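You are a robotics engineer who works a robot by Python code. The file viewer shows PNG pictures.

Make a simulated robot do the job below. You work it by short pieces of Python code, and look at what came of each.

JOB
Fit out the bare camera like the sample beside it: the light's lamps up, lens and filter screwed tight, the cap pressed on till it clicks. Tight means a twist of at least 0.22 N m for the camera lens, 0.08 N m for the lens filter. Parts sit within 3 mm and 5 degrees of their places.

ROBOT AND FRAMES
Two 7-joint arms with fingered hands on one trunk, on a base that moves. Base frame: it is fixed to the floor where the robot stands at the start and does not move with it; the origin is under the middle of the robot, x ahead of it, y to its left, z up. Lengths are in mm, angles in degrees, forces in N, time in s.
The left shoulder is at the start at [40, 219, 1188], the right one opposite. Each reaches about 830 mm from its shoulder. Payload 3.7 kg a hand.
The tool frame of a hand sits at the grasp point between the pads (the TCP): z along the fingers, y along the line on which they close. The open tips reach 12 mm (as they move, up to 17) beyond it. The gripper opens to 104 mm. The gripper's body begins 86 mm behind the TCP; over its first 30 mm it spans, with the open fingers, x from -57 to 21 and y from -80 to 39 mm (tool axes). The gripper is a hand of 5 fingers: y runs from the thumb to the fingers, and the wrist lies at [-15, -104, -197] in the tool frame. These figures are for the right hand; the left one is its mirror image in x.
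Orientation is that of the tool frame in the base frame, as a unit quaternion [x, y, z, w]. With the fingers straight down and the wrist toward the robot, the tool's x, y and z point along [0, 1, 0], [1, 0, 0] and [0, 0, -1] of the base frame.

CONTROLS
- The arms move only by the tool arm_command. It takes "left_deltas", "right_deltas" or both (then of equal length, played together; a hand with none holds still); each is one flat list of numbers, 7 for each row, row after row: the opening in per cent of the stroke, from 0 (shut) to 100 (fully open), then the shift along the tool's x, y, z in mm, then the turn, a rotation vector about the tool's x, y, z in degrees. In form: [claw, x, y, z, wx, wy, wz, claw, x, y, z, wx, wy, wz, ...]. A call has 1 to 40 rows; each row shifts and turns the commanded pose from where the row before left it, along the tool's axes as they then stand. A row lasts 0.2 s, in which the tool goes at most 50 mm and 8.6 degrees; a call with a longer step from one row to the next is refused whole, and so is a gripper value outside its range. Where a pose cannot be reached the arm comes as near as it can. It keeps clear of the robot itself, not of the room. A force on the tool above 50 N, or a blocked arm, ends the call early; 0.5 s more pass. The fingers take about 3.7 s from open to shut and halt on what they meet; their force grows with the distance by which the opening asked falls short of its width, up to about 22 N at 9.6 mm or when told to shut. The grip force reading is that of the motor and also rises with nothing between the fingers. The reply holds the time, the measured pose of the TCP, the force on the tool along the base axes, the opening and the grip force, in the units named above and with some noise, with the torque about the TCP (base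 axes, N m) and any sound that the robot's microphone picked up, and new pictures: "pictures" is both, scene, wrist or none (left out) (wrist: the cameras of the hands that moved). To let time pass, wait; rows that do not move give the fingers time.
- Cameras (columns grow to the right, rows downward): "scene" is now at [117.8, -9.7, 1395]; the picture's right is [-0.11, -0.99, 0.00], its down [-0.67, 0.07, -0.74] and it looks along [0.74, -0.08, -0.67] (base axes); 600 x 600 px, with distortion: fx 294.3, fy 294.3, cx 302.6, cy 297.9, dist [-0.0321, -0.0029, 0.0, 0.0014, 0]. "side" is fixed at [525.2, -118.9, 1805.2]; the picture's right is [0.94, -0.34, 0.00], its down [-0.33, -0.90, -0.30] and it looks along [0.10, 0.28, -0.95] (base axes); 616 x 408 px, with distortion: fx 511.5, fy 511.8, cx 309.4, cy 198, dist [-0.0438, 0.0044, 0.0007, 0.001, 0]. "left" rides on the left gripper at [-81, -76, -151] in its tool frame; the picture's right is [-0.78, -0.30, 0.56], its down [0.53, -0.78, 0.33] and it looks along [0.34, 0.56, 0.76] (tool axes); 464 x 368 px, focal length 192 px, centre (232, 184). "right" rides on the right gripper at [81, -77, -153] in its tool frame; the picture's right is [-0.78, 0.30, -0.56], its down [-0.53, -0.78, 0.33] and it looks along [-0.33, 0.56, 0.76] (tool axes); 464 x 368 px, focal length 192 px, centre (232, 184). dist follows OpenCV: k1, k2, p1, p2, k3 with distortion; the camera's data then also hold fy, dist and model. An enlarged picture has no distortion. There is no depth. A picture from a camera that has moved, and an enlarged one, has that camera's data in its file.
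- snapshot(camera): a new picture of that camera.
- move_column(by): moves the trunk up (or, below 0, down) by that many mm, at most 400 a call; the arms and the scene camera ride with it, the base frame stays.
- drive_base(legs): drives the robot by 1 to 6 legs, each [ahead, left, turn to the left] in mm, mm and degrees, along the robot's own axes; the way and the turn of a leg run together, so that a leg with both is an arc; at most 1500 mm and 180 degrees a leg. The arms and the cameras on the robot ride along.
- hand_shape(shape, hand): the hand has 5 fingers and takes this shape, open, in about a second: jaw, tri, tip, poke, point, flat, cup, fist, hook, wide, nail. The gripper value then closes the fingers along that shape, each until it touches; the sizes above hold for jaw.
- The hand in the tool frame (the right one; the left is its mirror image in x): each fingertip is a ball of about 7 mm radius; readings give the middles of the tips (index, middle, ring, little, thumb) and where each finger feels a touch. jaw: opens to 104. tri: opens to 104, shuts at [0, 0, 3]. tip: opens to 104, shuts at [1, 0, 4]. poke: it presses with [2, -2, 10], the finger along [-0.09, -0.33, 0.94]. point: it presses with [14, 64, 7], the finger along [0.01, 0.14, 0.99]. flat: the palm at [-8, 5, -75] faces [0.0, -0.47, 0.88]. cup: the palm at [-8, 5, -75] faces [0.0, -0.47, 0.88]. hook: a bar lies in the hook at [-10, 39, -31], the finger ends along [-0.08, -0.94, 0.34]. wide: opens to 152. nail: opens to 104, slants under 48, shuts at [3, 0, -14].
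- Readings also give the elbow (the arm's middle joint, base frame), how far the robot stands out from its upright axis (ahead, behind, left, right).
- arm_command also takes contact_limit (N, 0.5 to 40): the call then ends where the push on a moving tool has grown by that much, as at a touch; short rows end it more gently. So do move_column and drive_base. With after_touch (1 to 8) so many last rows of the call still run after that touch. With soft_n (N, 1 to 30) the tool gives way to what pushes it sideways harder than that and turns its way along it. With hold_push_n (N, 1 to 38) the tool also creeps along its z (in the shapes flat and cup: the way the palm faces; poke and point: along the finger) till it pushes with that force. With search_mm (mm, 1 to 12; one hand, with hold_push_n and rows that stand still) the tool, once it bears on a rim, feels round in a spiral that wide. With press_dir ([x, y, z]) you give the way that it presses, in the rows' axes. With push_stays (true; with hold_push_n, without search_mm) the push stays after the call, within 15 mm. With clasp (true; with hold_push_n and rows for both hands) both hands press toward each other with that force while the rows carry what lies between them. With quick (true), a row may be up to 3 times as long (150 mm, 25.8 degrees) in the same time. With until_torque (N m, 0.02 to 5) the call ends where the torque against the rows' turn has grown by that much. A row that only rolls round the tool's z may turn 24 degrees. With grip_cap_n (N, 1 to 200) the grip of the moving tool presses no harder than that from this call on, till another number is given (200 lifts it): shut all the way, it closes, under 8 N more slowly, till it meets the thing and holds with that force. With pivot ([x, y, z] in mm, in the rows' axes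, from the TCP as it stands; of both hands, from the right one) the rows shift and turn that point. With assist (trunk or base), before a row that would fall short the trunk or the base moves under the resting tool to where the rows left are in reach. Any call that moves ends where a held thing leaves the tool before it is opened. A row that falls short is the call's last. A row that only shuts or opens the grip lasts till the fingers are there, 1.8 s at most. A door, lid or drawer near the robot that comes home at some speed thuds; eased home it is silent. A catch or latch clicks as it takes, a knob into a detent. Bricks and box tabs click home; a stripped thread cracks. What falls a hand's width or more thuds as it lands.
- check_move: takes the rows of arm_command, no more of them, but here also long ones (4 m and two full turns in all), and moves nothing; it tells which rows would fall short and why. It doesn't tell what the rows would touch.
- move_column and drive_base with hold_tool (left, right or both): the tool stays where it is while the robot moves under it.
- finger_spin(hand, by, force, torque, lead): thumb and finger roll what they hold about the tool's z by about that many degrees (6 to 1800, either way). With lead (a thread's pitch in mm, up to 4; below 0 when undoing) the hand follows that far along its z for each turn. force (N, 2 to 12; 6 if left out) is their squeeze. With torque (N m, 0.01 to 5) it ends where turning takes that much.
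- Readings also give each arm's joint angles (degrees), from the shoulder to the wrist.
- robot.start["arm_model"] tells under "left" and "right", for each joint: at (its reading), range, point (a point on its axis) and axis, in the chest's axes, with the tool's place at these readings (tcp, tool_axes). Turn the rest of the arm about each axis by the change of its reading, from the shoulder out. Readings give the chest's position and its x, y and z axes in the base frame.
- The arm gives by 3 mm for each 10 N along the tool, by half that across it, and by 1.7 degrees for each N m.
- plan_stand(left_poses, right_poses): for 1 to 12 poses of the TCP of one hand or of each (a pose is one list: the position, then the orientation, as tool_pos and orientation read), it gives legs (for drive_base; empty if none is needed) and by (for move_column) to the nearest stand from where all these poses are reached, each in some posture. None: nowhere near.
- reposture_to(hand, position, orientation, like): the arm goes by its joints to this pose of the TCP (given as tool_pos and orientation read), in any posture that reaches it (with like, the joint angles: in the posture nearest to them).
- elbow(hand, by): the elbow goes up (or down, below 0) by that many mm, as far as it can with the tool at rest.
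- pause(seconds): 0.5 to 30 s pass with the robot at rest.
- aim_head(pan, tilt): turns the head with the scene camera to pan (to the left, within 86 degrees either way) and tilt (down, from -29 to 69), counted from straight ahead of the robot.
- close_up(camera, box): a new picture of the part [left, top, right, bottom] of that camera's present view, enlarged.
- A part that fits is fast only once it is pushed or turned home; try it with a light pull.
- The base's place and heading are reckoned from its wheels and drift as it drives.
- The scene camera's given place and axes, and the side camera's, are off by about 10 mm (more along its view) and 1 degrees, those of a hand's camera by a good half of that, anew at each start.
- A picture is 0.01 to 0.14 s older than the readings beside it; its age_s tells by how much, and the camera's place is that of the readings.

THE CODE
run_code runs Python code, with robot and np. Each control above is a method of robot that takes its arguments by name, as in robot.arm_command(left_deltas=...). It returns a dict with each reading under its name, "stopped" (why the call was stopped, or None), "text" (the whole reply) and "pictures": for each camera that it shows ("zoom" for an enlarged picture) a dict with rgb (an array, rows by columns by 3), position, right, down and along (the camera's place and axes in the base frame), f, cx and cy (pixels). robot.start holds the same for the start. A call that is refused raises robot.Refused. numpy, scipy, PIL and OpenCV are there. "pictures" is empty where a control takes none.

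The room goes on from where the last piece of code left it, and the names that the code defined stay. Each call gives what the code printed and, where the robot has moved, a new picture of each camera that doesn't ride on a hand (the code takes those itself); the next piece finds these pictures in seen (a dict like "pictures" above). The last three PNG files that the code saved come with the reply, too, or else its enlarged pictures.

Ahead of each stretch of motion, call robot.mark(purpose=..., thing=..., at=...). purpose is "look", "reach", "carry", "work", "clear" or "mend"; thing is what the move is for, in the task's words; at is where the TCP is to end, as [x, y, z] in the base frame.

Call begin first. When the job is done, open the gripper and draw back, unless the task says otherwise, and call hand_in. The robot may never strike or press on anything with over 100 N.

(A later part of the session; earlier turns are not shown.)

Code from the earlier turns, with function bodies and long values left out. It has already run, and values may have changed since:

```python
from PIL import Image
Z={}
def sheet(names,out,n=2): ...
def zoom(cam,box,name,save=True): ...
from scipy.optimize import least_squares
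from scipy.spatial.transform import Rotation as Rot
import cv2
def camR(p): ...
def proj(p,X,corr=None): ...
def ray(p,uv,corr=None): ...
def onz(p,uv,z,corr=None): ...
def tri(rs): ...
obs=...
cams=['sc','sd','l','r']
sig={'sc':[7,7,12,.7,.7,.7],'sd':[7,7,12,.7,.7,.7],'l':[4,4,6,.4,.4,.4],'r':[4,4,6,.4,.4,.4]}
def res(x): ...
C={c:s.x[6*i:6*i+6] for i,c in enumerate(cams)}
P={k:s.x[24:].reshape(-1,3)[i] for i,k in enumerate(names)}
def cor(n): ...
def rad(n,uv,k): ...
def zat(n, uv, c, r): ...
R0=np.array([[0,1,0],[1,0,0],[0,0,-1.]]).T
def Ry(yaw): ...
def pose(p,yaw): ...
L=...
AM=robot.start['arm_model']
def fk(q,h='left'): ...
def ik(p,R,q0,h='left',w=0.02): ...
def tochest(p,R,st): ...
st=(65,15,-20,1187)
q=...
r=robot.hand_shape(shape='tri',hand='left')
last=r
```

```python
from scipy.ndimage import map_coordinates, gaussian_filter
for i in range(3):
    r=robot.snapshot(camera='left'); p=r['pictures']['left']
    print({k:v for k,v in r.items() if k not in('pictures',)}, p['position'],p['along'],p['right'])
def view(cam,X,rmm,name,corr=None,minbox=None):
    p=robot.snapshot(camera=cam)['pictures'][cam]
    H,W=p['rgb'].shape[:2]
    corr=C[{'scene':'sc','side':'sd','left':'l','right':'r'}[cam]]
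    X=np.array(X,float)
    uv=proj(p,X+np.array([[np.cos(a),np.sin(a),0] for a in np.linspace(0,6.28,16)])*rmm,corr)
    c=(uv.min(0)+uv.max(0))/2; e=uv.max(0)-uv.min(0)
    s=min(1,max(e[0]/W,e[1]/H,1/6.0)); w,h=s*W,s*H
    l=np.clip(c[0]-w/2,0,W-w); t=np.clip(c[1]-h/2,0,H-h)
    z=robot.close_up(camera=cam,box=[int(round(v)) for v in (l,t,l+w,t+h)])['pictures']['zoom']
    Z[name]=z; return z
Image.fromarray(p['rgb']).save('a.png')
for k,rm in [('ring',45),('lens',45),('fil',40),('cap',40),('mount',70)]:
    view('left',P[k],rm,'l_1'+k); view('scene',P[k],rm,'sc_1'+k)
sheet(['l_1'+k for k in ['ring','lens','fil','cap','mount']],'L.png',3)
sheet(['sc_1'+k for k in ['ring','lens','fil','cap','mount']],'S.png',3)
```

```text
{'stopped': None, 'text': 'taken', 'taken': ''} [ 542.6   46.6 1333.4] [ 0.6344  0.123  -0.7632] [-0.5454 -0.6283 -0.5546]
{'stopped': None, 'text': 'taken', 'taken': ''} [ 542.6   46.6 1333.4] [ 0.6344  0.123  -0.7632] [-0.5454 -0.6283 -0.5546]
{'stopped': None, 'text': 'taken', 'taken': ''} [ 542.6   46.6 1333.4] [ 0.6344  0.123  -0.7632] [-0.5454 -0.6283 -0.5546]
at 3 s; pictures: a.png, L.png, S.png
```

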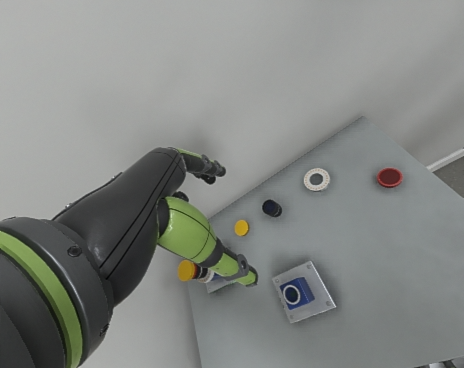

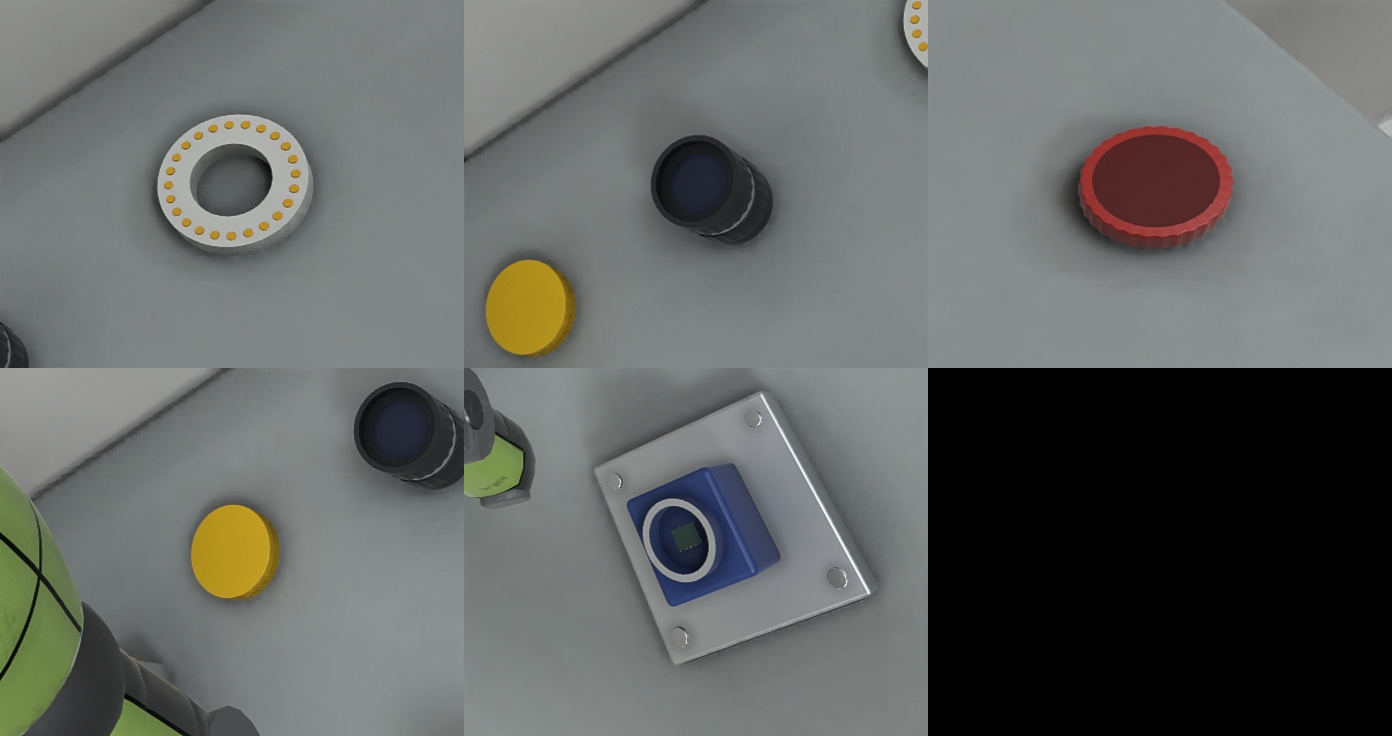

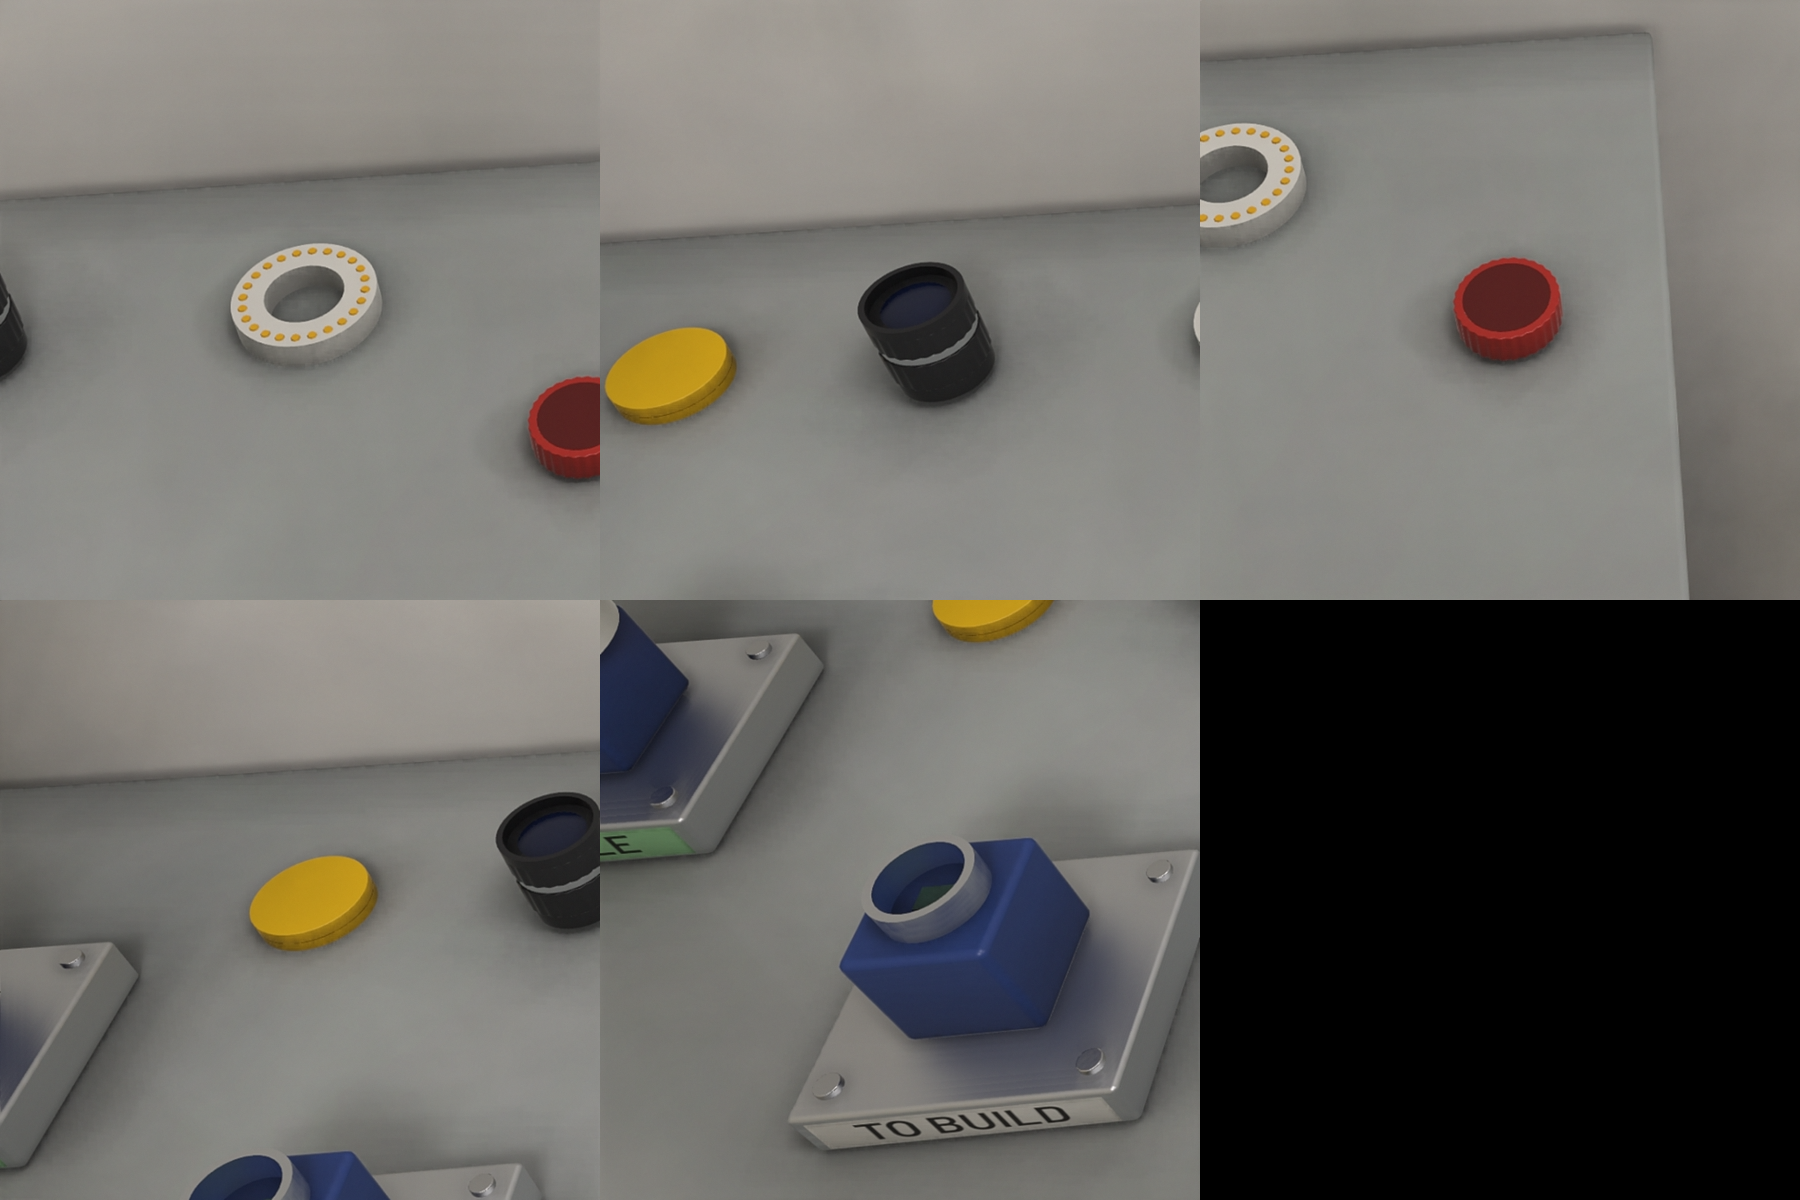

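```python
MOD={'ring':[(16.35,1),(29.8,-1)],'mount':[(13.2,1),(15.85,-1)],'fil':[(16.85,1)],'cap':[(22.5,-1)],'lens':[(17.5,1)]}
def fitc(n,kind,X,corr=None,srch=6,nrm=None,draw=True,amask=None):
    p=Z[n]; corr=cor(n) if corr is None else corr
    circles=MOD[kind] if isinstance(kind,str) else kind
    g=gaussian_filter(np.log(p['rgb'][...,0].astype(float)+20),0.8)
    A=np.linspace(0,2*np.pi,120,endpoint=False)
    if amask is not None: A=A[amask(np.degrees(A))]
    U=np.stack([np.cos(A),np.sin(A),0*A],1); X=np.array(X,float)
    if nrm is not None: U=U@nrm.T
    def smp(Q):
        uv=proj(p,Q.reshape(-1,3),corr); return map_coordinates(g,[uv[:,1],uv[:,0]],order=1,mode='nearest').reshape(Q.shape[:-1])
    ds=np.arange(-srch,srch+.01,0.4); D=np.array([[a,b,0] for a in ds for b in ds]); sc=0
    for R,sg in circles:
        sc=sc+np.clip(sg*(smp(X+D[:,None]+U*(R+.6))-smp(X+D[:,None]+U*(R-.6))),-.12,.12).sum(1)
    c=X+D[sc.argmax()]; k=1.0
    for win in (1.0,0.7):
        pts=[];Rs=[]; t=np.arange(-win,win+.01,0.05)
        for R,sg in circles:
            v=smp(c+U[:,None]*(R*k+t)[None,:,None]); dv=sg*np.gradient(gaussian_filter(v,(0,2)),axis=1); j=dv.argmax(1)
            ok=(j>1)&(j<len(t)-2)&(sg*(v[:,-1]-v[:,0])>0.04)
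            pts+=list((c+U*(R*k+t[j])[:,None])[ok]); Rs+=[R]*ok.sum()
        pts=np.array(pts);Rs=np.array(Rs)
        s=least_squares(lambda x:np.linalg.norm(pts-np.r_[x[:2],c[2]],axis=1)-Rs*x[2],[c[0],c[1],k],loss='cauchy',f_scale=0.1)
        c=np.r_[s.x[:2],c[2]];k=s.x[2]
    inl=np.abs(s.fun)<0.25
    if draw:
        im=(Z[n+'_d']['rgb'] if draw=='add' else p['rgb']).copy()
        for uv in proj(p,pts[inl],corr): cv2.circle(im,tuple(int(round(a)) for a in uv),1,(0,255,0),-1)
        cv2.drawMarker(im,tuple(int(round(a)) for a in proj(p,c,corr)[0]),(255,0,255),0,8); Z[n+'_d']={'rgb':im}
    return dict(c=c,k=k,uv=proj(p,c,corr)[0],n=int(inl.sum()),rms=float(np.std(s.fun[inl])),pts=proj(p,pts[inl],corr),Rs=Rs[inl])
for k in ['ring','lens','fil','cap','mount']:
    new=[]
    for n in [a for a,_ in obs[k]]+['l_1'+k,'sc_1'+k]:
        f=fitc(n,k,P[k]); print(k,n,f['c'].round(1),round(f['k'],3),f['uv'].round(1),f['n'],round(f['rms'],2)); new.append((n,f['uv']))
    obs[k]=new
sheet([c+'_1'+k+'_d' for c in ['l','sc'] for k in ['ring','lens','fil','cap','mount']],'S.png',4)
```

```text
ring sc_ringfil [734.8 -33.5 855.8] 1.001 [144.5 166.3] 236 0.08
ring sd_ring [734.2 -33.6 855.8] 0.999 [306.8 202.7] 239 0.06
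ring l_ring [735.  -33.3 855.8] 0.998 [206.1 177.9] 236 0.09
ring r_ring [734.7 -33.9 855.8] 1.0 [236.6 184.3] 237 0.08
ring l_1ring [733.6 -34.7 855.8] 1.003 [229.7 179.2] 235 0.09
ring sc_1ring [734.3 -34.6 855.8] 1.001 [303.7 293. ] 232 0.09
lens sc_caplens [765.5  94.4 890.8] 1.001 [452.6 232. ] 118 0.09
lens sd_caplens [764.9  94.  890.8] 1.002 [310.4 308. ] 120 0.07
lens l_caplens [766.   94.4 890.8] 0.997 [294.5 112.4] 112 0.1
lens r_caplens [765.5  93.9 890.8] 0.999 [303.4 249.9] 119 0.09
lens l_1lens [764.9  93.5 890.8] 1.004 [229.4 180.3] 119 0.08
lens sc_1lens [765.2  93.3 890.8] 0.997 [310.7 296.6] 117 0.1
fil sc_ringfil [ 619.4 -117.2  859.8] 1.004 [459.6 399. ] 120 0.09
fil sd_fil [ 618.9 -116.9  859.8] 0.999 [303.5 207.1] 120 0.04
fil r_fil [ 619.3 -117.3  859.8] 0.996 [234.1 179.3] 120 0.05
fil l_1fil [ 617.8 -118.2  859.8] 1.003 [226. 180.] 120 0.05
fil sc_1fil [ 618.7 -117.9  859.8] 1.002 [306.1 296.4] 120 0.1
cap sc_caplens [809.5 198.9 853.4] 1.008 [141.8 258.1] 117 0.1
cap sd_caplens [808.9 198.7 853.4] 1.003 [297.2  82.1] 120 0.08
cap l_caplens [809.8 198.9 853.4] 1.009 [102.1 221.5] 109 0.09
cap r_caplens [809.6 198.5 853.4] 1.006 [132.3  91.6] 117 0.11
cap l_1cap [809.1 198.2 853.4] 1.01 [229.2 182.2] 120 0.09
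cap sc_1cap [809.3 197.4 853.4] 1.006 [308.9 294.3] 104 0.12
mount sc_bare [593.6 184.4 926.7] 0.989 [245.7 181.8] 127 0.08
mount sd_bare [592.8 183.9 926.7] 1.003 [297.  146.9] 234 0.12
mount l_bare [593.8 183.6 926.7] 1.005 [188.2 137. ] 142 0.12
mount l_1mount [592.4 184.2 926.7] 1.016 [214.  171.1] 131 0.11
mount sc_1mount [593.4 183.6 926.7] 0.998 [318.2 277.2] 160 0.12
at 3 s; pictures: none, as the robot has not moved
```

```python
def TP(r): return np.array(r['left_tool_pos'],float),Rot.from_quat(r['left_orientation']).as_matrix()
def tips(r):
    p,R=TP(r); return p+np.array(r['left_fingertips'])@R.T
def drawball(n,X,rad=7,col=(255,0,0),im=None):
    p=Z[n]; c,_=ray(p,(0,0),cor(n)); d=X-c; d/=np.linalg.norm(d); a=np.cross(d,[0,0,1.]);a/=np.linalg.norm(a);b=np.cross(d,a)
    uv=proj(p,np.array([X+rad*(a*np.cos(t)+b*np.sin(t)) for t in np.linspace(0,6.28,40)]),cor(n))
    cv2.polylines(im,[np.round(uv*16).astype(np.int32)],True,col,1,cv2.LINE_AA,4)
T=tips(last); ns=[]
for cam,pre in [('left','l'),('scene','sc'),('side','sd')]:
    for nm,X,rm in [('th',T[4],18),('fi',T[:2].mean(0),28)]:
        n=pre+'_1'+nm; view(cam,X,rm,n); im=Z[n]['rgb'].copy()
        for i in (0,1,4): drawball(n,T[i],im=im)
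        Z[n+'_d']={'rgb':im}; ns.append(n+'_d')
sheet(ns[::2]+ns[1::2],'S.png',3)
```

```text
at 3 s; pictures: S.png
```

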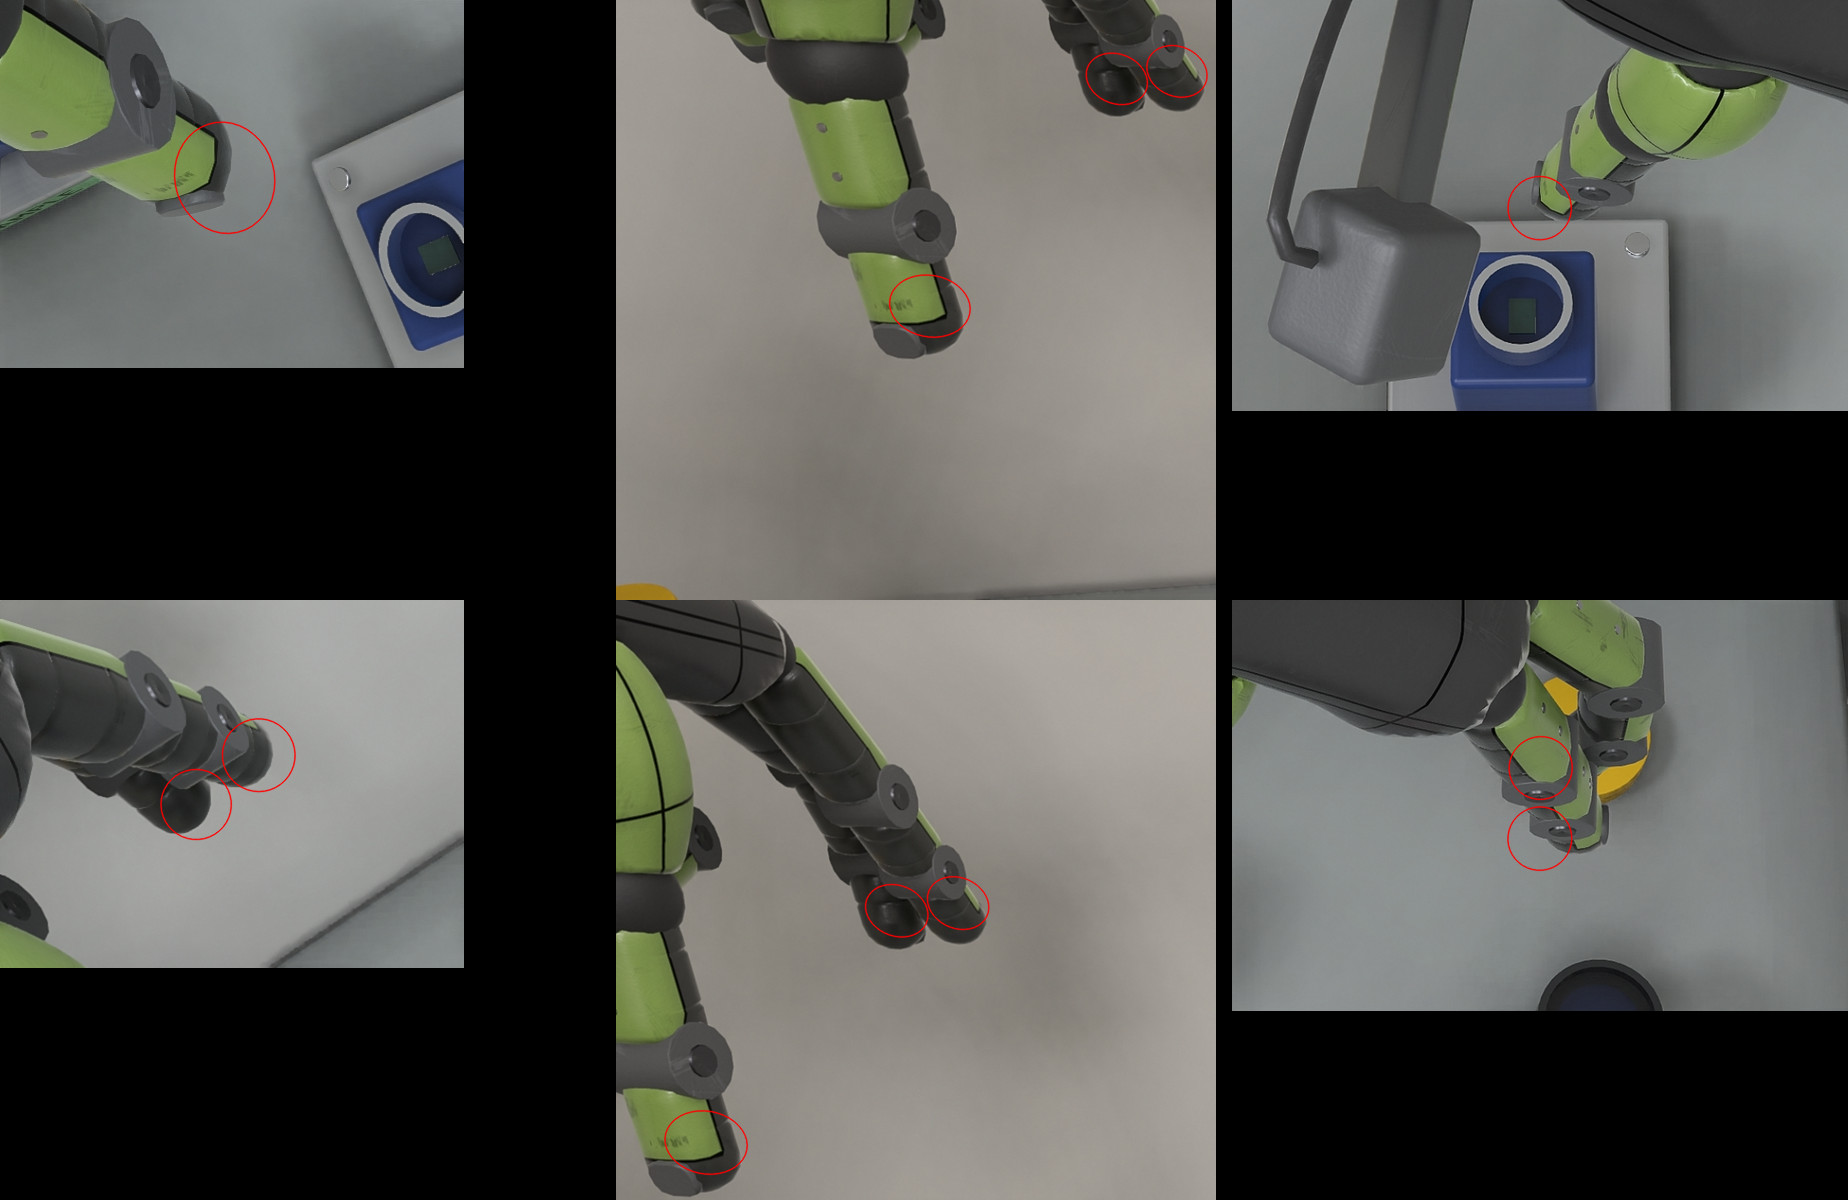

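```python
print(proj(Z['l_1fi'],T[:2],C['l']),proj(Z['sc_1fi'],T[:2],C['sc']),proj(Z['sd_1fi'],T[:2],C['sd']))
known=[('l_1fi',T[0],(238,155),4),('l_1fi',T[1],(177,201),4),('l_1th',T[4],(182,158),8),
('sc_1fi',T[0],(339,317),4),('sc_1fi',T[1],(276,321),4),('sc_1th',T[4],(306,322),6),
('sd_1fi',T[0],(342,222),5),('sd_1th',T[4],(331,190),5)]
def stance(n):
    s=n.split('_')[1]; d=''
    for ch in s:
        if ch.isdigit(): d+=ch
        else: break
    return int(d) if d else 0
def pic(n,od=None,pn=None):
    p=dict(Z[n]); 
    if od is not None and stance(n)==0 and not n.startswith('sd'):
        R=Rot.from_euler('z',od[2],degrees=True).as_matrix()
        p['position']=R@p['position']+[od[0],od[1],0]
        for a in('right','down','along'): p[a]=R@p[a]
    return p
prior={}
def bundle():
    global C,P,PN,OD
    names=list(obs); sts=sorted({(n.split('_')[0],stance(n)) for k in obs for n,_ in obs[k] if not n.startswith('sd')})
    n0=27+6*len(sts)
    def un(x): return {c:x[6*i:6*i+6] for i,c in enumerate(cams)},x[24:27],{s:x[27+6*i:33+6*i] for i,s in enumerate(sts)},x[n0:].reshape(-1,3)
    def res(x):
        Cc,od,pn,X=un(x); r=[]
        for c in cams: r+=list(Cc[c]/sig[c])
        r+=list(od/[2,2,.2])
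        for s in sts: r+=list(pn[s]/[.3,.3,.3,.04,.04,.04])
        cc=lambda n:Cc[n.split('_')[0]]+pn.get((n.split('_')[0],stance(n)),0)
        for i,k in enumerate(names):
            for n,uv in obs[k]:
                man=isinstance(uv,tuple)
                r+=list((proj(pic(n,od),X[i],cc(n))[0]-(np.array(uv)-(.5 if man else 0)))/(1.2 if man else .5))
            if k in prior: r+=list((X[i]-prior[k][0])/prior[k][1])
        for n,Xk,uv,sg in known: r+=list((proj(pic(n,od),Xk,cc(n))[0]-uv)/sg)
        zs=[X[i,2] for i,k in enumerate(names) if k[:2] in('b_','s_')]
        r+=list((np.array(zs)-np.mean(zs))/0.2)
        return np.array(r)
    x0=np.r_[np.concatenate([C[c] for c in cams]),np.zeros(n0-24),np.array([P[k] for k in names]).ravel()]
    s=least_squares(res,x0,loss='soft_l1',f_scale=2)
    C,OD,PN,X=un(s.x); P.update({k:X[i] for i,k in enumerate(names)})
    sd=np.sqrt(np.diag(np.linalg.inv(s.jac.T@s.jac)))[n0:].reshape(-1,3)
    print('cost',round(s.cost,1),len(s.fun),len(s.x),{c:v.round(2).tolist() for c,v in C.items()},OD.round(2))
    for i,k in enumerate(names):
        if k[:2] not in('b_','s_'): print(k,P[k].round(1),sd[i].round(1))
    return s
s=bundle(); print(s.fun[-23:-7].round(1)); print({k:v.round(2).tolist() for k,v in PN.items()})
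```

```text
[[258.3047695  154.79364973]
 [195.74338784 204.01404358]] [[341.87793386 302.71487351]
 [280.54034355 310.36739634]] [[307.28763627 238.13632628]
 [308.1216168  167.53802284]]
cost 17.8 182 96 {'sc': [-5.21, 2.09, 10.58, -0.28, -0.42, -0.79], 'sd': [-8.31, 5.33, 1.39, -0.03, 0.36, -0.2], 'l': [4.36, 1.41, -13.66, -0.06, 0.11, 0.29], 'r': [-0.06, -4.22, -1.26, 0.22, 0.12, -0.14]} [-0.23 -0.41 -0.19]
mount [584.3 175.7 941.4] [1.2 1.  2. ]
cap [794.3 189.6 869.3] [2.2 1.3 2.6]
lens [752.   88.2 905.5] [1.8 0.8 2.3]
ring [722.  -36.3 871.4] [1.8 0.9 2.6]
fil [ 609.6 -117.6  875.6] [1.4 1.2 2.5]
scap [ 759.4  315.4 1001.7] [1.8 1.8 1.9]
[-0.1 -0.3 -0.   0.2  0.8 -0.4 -0.6 -0.5 -0.2  0.4  0.   0.1 -0.6  0.
  0.4  0.3]
{('l', 0): [0.0, 0.05, -0.18, 0.0, 0.02, 0.02], ('l', 1): [0.02, -0.04, 0.15, -0.0, -0.02, -0.01], ('r', 0): [-0.0, -0.02, -0.0, 0.0, 0.0, -0.0], ('sc', 0): [-0.03, -0.04, 0.11, 0.01, 0.0, -0.01], ('sc', 1): [0.02, 0.05, -0.1, -0.01, -0.0, 0.0]}
at 3 s; pictures: none, as the robot has not moved
```

```python
from scipy.interpolate import CubicSpline
from scipy.spatial.transform import Slerp
from math import comb
def yawof(R): return np.degrees(np.arctan2(R[1,1],R[0,1]))
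def show(r):
    p,R=TP(r)
    print('t',r['time'],'stop',r['stopped'],'pos',p,'yaw',round(yawof(R),1),'z',np.degrees(R[:2,2]).round(2),'F',r['left_contact_force'],'T',r['left_torque'],'w',r['left_grip_width'],'g',r['left_grasp_force'])
    std=set(robot.start)
    ex={k:v for k,v in r.items() if k not in std}
    if ex: print('   ',ex)
def rows_for(poses,grips,start=None):
    p,R=TP(last) if start is None else start; out=[]
    for (q,Q),g in zip(poses,grips):
        out+=[float(np.clip(g/1.04,0,100))]+[float(v) for v in R.T@(q-p)]+[float(v) for v in np.degrees(Rot.from_matrix(R.T@Q).as_rotvec())]
        p,R=q,Q
    return out
def path(ctrl,yaw,g0,g1=None,vmax=42,wmax=8,start=None,yw=(0,1),nmin=2):
    # smooth Bezier path from the present pose through control points, eased at both ends
    p,R=TP(last) if start is None else start
    B=np.array([p]+[np.array(c,float) for c in ctrl]); m=len(B)-1; g1=g0 if g1 is None else g1
    tt=np.linspace(0,1,400); cur=sum(comb(m,i)*(tt**i*(1-tt)**(m-i))[:,None]*B[i] for i in range(m+1))
    sl=np.r_[0,np.cumsum(np.linalg.norm(np.diff(cur,axis=0),axis=1))]+1e-9*tt
    Q=Ry(yaw) if np.isscalar(yaw) else yaw
    S=Slerp([0,1],Rot.from_matrix([R,Q]))
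    for n in range(nmin,41):
        v=np.minimum(np.minimum(np.arange(n)+.6,np.arange(n)[::-1]+.6)/2.6,1); u=np.cumsum(v)/v.sum()
        pts=np.stack([np.interp(u*sl[-1],sl,cur[:,j]) for j in range(3)],1)
        ur=np.clip((u-yw[0])/(yw[1]-yw[0]),0,1)
        rows=rows_for(list(zip(pts,S(ur).as_matrix())),g0+(g1-g0)*np.clip(u*1.5,0,1),(p,R))
        a=np.array(rows).reshape(-1,7)
        if np.linalg.norm(a[:,1:4],axis=1).max()<=vmax and np.linalg.norm(a[:,4:],axis=1).max()<=wmax: return rows
    raise ValueError('too long')
def cmd(rows,**k):
    global last
    last=robot.arm_command(left_deltas=[float(v) for v in rows],**k); show(last); return last
tgt=[719,-35,935]
rows=path([[705,-20,1080],tgt],-20,103,78)
print(len(rows)//7,robot.check_move(left_deltas=rows)['text'])
robot.mark(purpose='reach',thing='ring light',at=tgt)
cmd(rows)
print(last['left_fingertips'],last['left_joint angles'],last['left_elbow'])
Image.fromarray(robot.snapshot(camera='left')['pictures']['left']['rgb']).save('a.png')
```

```text
10 every row is in reach
left fingertips at the last pose, as now bent (base frame): [[771.0, -62.0, 933.0], [777.0, -46.0, 932.0], [721.0, -8.0, 989.0], [723.0, 4.0, 992.0], [662.0, -14.0, 934.0]]
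t 6.0 stop None pos [719.7 -36.6 935.9] yaw -20.0 z [-0.16  0.03] F [-0.4, -0.5, -0.5] T [0.02, -0.01, 0.03] w 75.6 g 0.1
    {"left joints allow a turn about the tool's z of": [90.0, -90.0]}
[[-8.0, 44.1, 3.5], [8.9, 45.9, 4.5], [25.6, -7.4, -55.0], [35.9, -8.6, -61.4], [0.1, -46.7, 3.4]] [69.0, 33.5, -66.1, 82.3, 45.1, -72.1, 45.7] [477.1, 268.4, 1097.7]
at 6 s; pictures: scene, side, a.png
```

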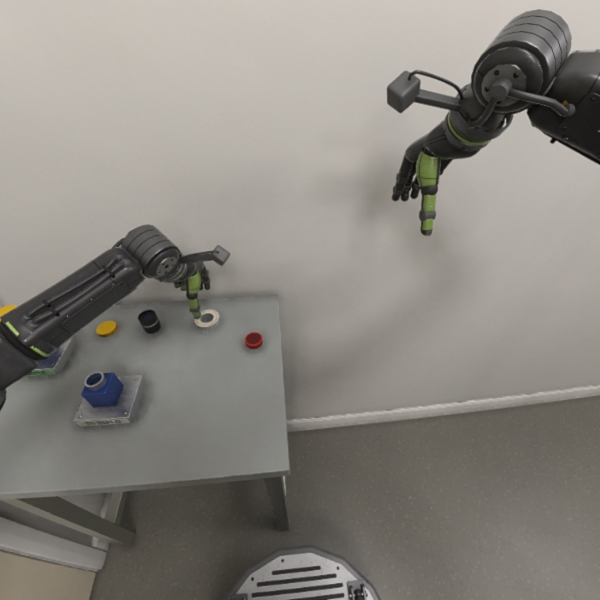

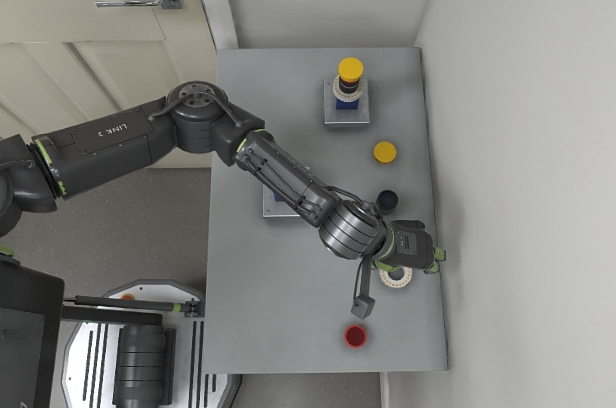

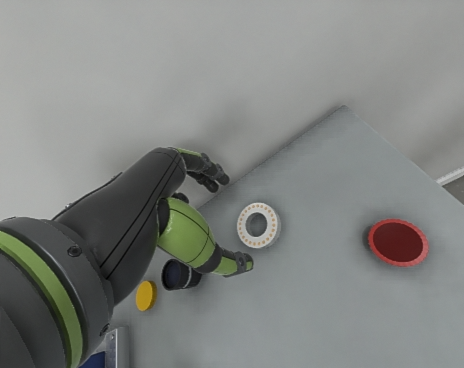

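```python
def rescale():
    for k in MOD:
        if k not in obs: continue
        ks=[fitc(n,k,P[k],srch=2.4,draw=False)['k'] for n,_ in obs[k] if n.startswith('sd') or n.startswith('r_')]
        MOD[k]=[(round(R*np.mean(ks),2),sg) for R,sg in MOD[k]]
    print(MOD)
for k in MOD: MOD[k]=[(R*.974,sg) for R,sg in MOD[k]]
def look(st,ks,add=True,cam='left'):
    pre={'scene':'sc','side':'sd','left':'l','right':'r'}[cam]; ns=[]
    for k in ks:
        n=f'{pre}_{st}{k}'; view(cam,P[k],MOD[k][-1][0]+14,n)
        f=fitc(n,k,P[k]); print(k,n,f['c'].round(1),'d',(f['c']-P[k]).round(1),round(f['k'],3),f['n'],round(f['rms'],2))
        if add: obs[k].append((n,f['uv']))
        ns.append(n+'_d')
    sheet(ns,'look_'+pre+'.png',3)
look(2,['ring','fil','cap'])
s=bundle(); print(s.fun[-23:-7].round(1)); print({k:v.round(2).tolist() for k,v in PN.items()}); rescale()
```

```text
ring l_2ring [721.5 -37.6 871.4] d [-0.5 -1.3  0. ] 0.997 239 0.04
fil l_2fil [ 609.6 -118.6  875.6] d [ 0.1 -1.   0. ] 0.996 120 0.03
cap l_2cap [793.7 187.8 869.3] d [-0.6 -1.8  0. ] 1.0 118 0.1
cost 18.6 194 102 {'sc': [-4.53, 2.75, 8.64, -0.27, -0.35, -0.77], 'sd': [-8.06, 4.79, -1.23, -0.08, 0.34, -0.14], 'l': [3.95, 1.69, -14.12, -0.01, 0.19, 0.31], 'r': [1.27, -3.18, -1.45, 0.18, 0.15, -0.12]} [-0.56  0.29 -0.19]
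mount [584.1 176.  940.1] [1.1 0.6 1. ]
cap [794.9 189.6 867.9] [1.3 0.7 1.1]
lens [752.4  87.9 904.2] [1.1 0.6 1.1]
ring [722.2 -37.1 870.1] [1.  0.6 1.1]
fil [ 609.3 -118.6  874.2] [1.  0.7 1.1]
scap [ 760.1  316.1 1000.7] [1.4 0.9 1.3]
[-0.  -0.3  0.1  0.2  0.9 -0.7 -0.8 -0.6 -0.4  0.3  0.2 -0.1 -0.9 -0.
  0.4  0.4]
{('l', 0): [0.03, 0.06, -0.15, -0.0, 0.02, 0.02], ('l', 1): [0.06, -0.09, 0.12, 0.0, -0.02, -0.02], ('l', 2): [-0.07, 0.05, 0.01, 0.0, -0.0, 0.0], ('r', 0): [0.01, -0.02, -0.0, 0.0, 0.0, -0.0], ('sc', 0): [-0.06, -0.03, 0.12, 0.01, -0.0, -0.01], ('sc', 1): [0.05, 0.03, -0.11, -0.01, 0.0, 0.0]}
{'ring': [(np.float64(15.98), 1), (np.float64(29.12), -1)], 'mount': [(np.float64(12.93), 1), (np.float64(15.52), -1)], 'fil': [(np.float64(16.46), 1)], 'cap': [(np.float64(22.05), -1)], 'lens': [(np.float64(17.11), 1)]}
at 6 s; pictures: look_l.png
```

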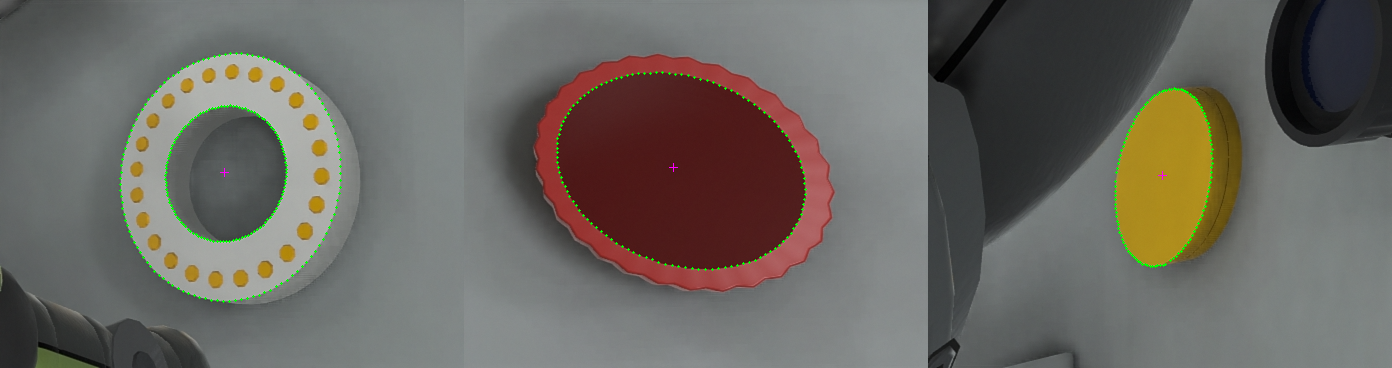

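```python
print('ring bottom',zat('l_2ring',(360,190),P['ring'],29.1),zat('l_2ring',(341,180),P['ring'],29.1))
tgt=np.array([722.2,-37.1,870.5])
robot.mark(purpose='reach',thing='ring light',at=tgt.tolist())
cmd(path([tgt+[0,0,30],tgt+[0,0,9]],-20,76,72,nmin=4))
cmd(path([tgt],-20,72,nmin=3),contact_limit=3)
print(last['left_fingertips'])
look(3,['ring'],add=False)
view('scene',P['ring'],50,'sc_t'); sheet(['sc_t'],'a.png',1)
```

```text
ring bottom 857.4 869.2
t 7.2 stop None pos [721.2 -34.7 879.1] yaw -20.0 z [-0.16  0.03] F [-0.1, 1.2, -0.1] T [-0.02, 0.01, 0.02] w 73.0 g 0.0
    {"left joints allow a turn about the tool's z of": [80.0, -90.0]}
t 8.1 stop None pos [721.6 -36.7 871.3] yaw -20.0 z [ 0.36 -0.31] F [0.4, 1.0, 1.7] T [0.0, -0.06, 0.06] w 73.0 g 0.1
    {'left_touch': [None, [12.1, 42.6, 12.6], None, None, None], "left joints allow a turn about the tool's z of": [80.0, -90.0]}
[[-7.8, 43.3, 4.5], [8.8, 43.0, 3.3], [25.6, -7.4, -55.0], [36.0, -7.8, -62.3], [-0.2, -43.8, 2.6]]
ring l_3ring [720.4 -36.3 870.1] d [-1.8  0.8  0. ] 1.003 219 0.05
at 8 s; pictures: scene, side, look_l.png, a.png
```

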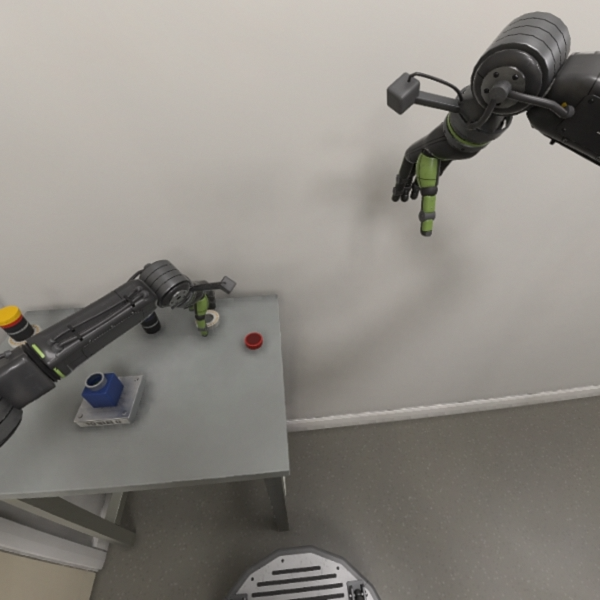

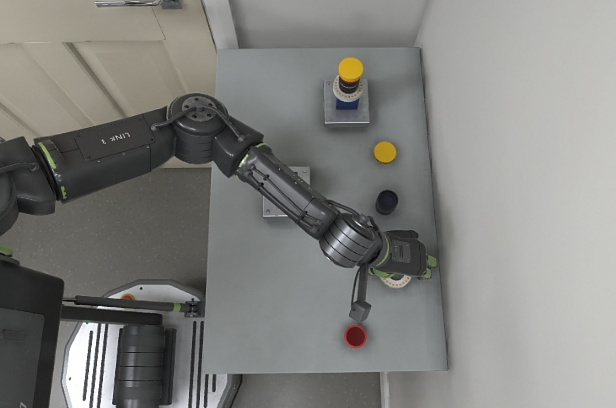

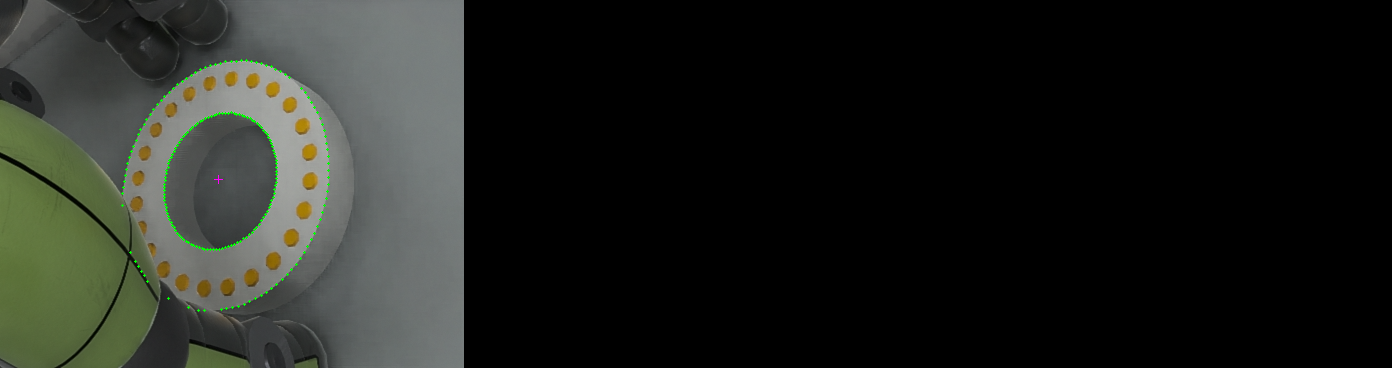

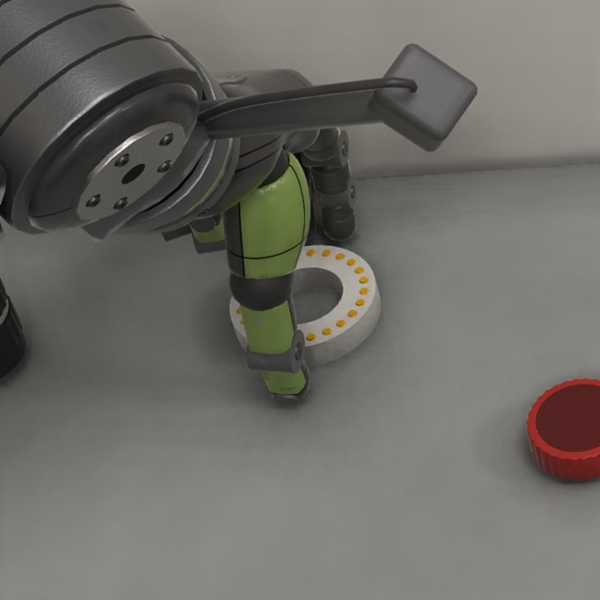

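```python
def camtool(n,r=None):
    p,R=TP(r or last); z=Z[n]
    return (R.T@(z['position']-p)).round(2),(R.T@z['along']).round(4),(R.T@z['right']).round(4)
print(camtool('l_3ring'),camtool('l_0',robot.start))
robot.mark(purpose='reach',thing='ring light',at=[722,-37,872])
cmd([60/1.04,0,0,-0.7,0,0,0, 48/1.04,0,0,0,0,0,0, 48/1.04,0,0,0,0,0,0],grip_cap_n=12)
print(last['left_fingertips'])
look(4,['ring'],add=False); print(camtool('l_4ring'))
```

```text
(array([ -81.28,  -75.68, -152.35]), array([0.3362, 0.5543, 0.7615]), array([-0.7757, -0.2956,  0.5575])) (array([ -81.21,  -72.89, -151.09]), array([0.3354, 0.5535, 0.7623]), array([-0.7762, -0.2962,  0.5566]))
t 10.0 stop None pos [721.6 -36.9 871.5] yaw -20.1 z [ 0.23 -0.12] F [0.0, 0.4, 2.1] T [0.0, 0.04, -0.01] w 50.9 g 7.7
    {'left_mean force': [-0.1, 0.44, 1.13], 'left_touch': [[-8.5, 28.4, 4.7], [8.1, 28.2, 3.1], None, None, [0.2, -28.7, 3.8]], 'right_mean force': [-0.03, 0.05, -0.2], "left joints allow a turn about the tool's z of": [80.0, -90.0]}
[[-9.0, 33.1, 4.6], [8.9, 32.8, 4.5], [24.6, -7.0, -62.5], [36.1, -6.6, -67.8], [0.0, -34.2, 3.4]]
ring l_4ring [723.3 -38.5 870.1] d [ 1.1 -1.4  0. ] 0.997 207 0.07
(array([ -82.04,  -74.22, -151.48]), array([0.3347, 0.5545, 0.7619]), array([-0.7767, -0.2956,  0.5562]))
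at 10 s; pictures: scene, side, look_l.png
```

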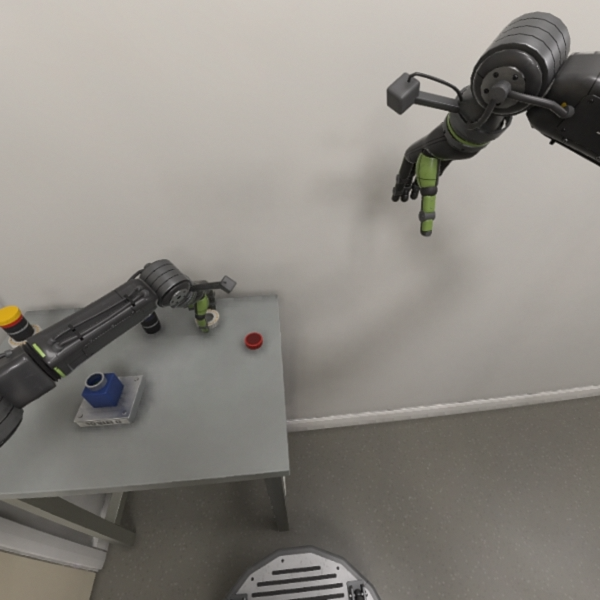

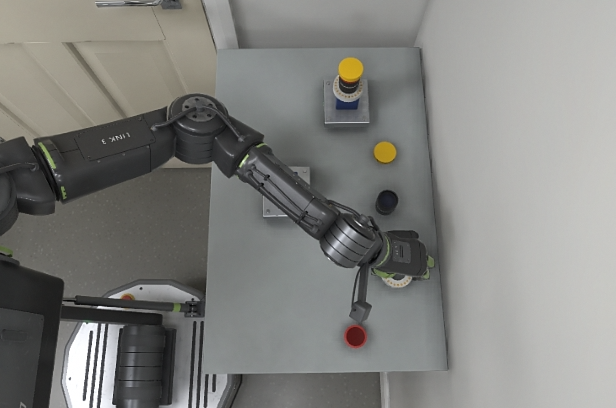

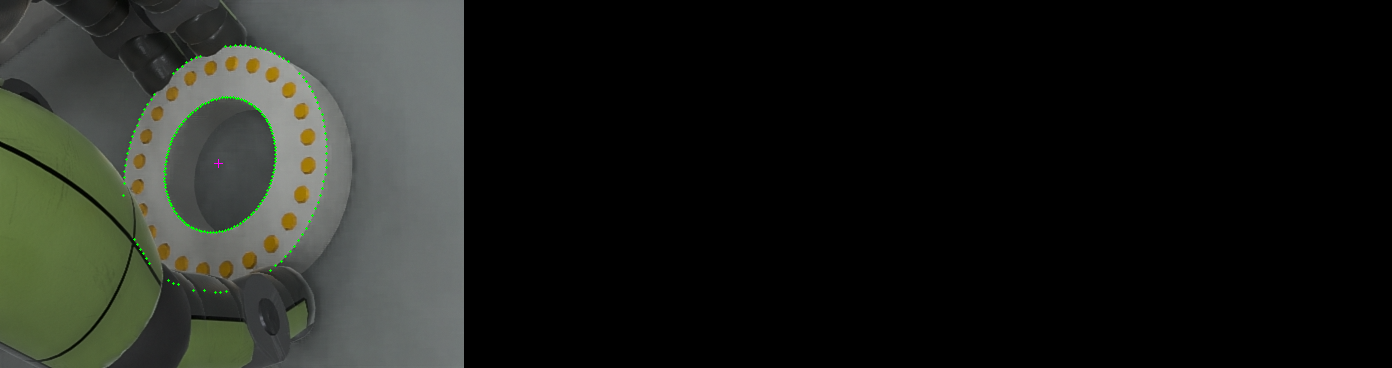

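```python
tgt=[584,176,1000]
rows=path([[722,-37,1020],[620,120,1040],tgt],-20,48)
print(len(rows)//7,robot.check_move(left_deltas=rows)['text'])
robot.mark(purpose='carry',thing='ring light',at=[584,176,942])
cmd(rows)
Image.fromarray(robot.snapshot(camera='left')['pictures']['left']['rgb']).save('a.png')
p,R=TP(last)
view('left',p+[0,0,-25],50,'l_5both'); view('scene',p+[0,0,-40],50,'sc_5t');sheet(['l_5both','sc_5t'],'b.png',2)
```

```text
11 every row is in reach
left fingertips at the last pose, as now bent (base frame): [[612.0, 155.0, 996.0], [618.0, 172.0, 996.0], [586.0, 201.0, 1063.0], [589.0, 211.0, 1068.0], [552.0, 187.0, 997.0]]
t 12.3 stop stopped in row 10 (left hand): the held thing left the tool; the commanded pose is now the measured one pos [ 595.6  155.3 1008.7] yaw -20.1 z [ 0.32 -0.06] F [0.8, 0.3, 0.2] T [0.01, 0.0, -0.01] w 46.4 g 0.1
    {"left joints allow a turn about the tool's z of": [210.0, -140.0], 'stopped in row 10 (left hand)': 'the held thing left the tool; the commanded pose is now the measured one'}
at 13 s; pictures: scene, side, a.png, b.png
```

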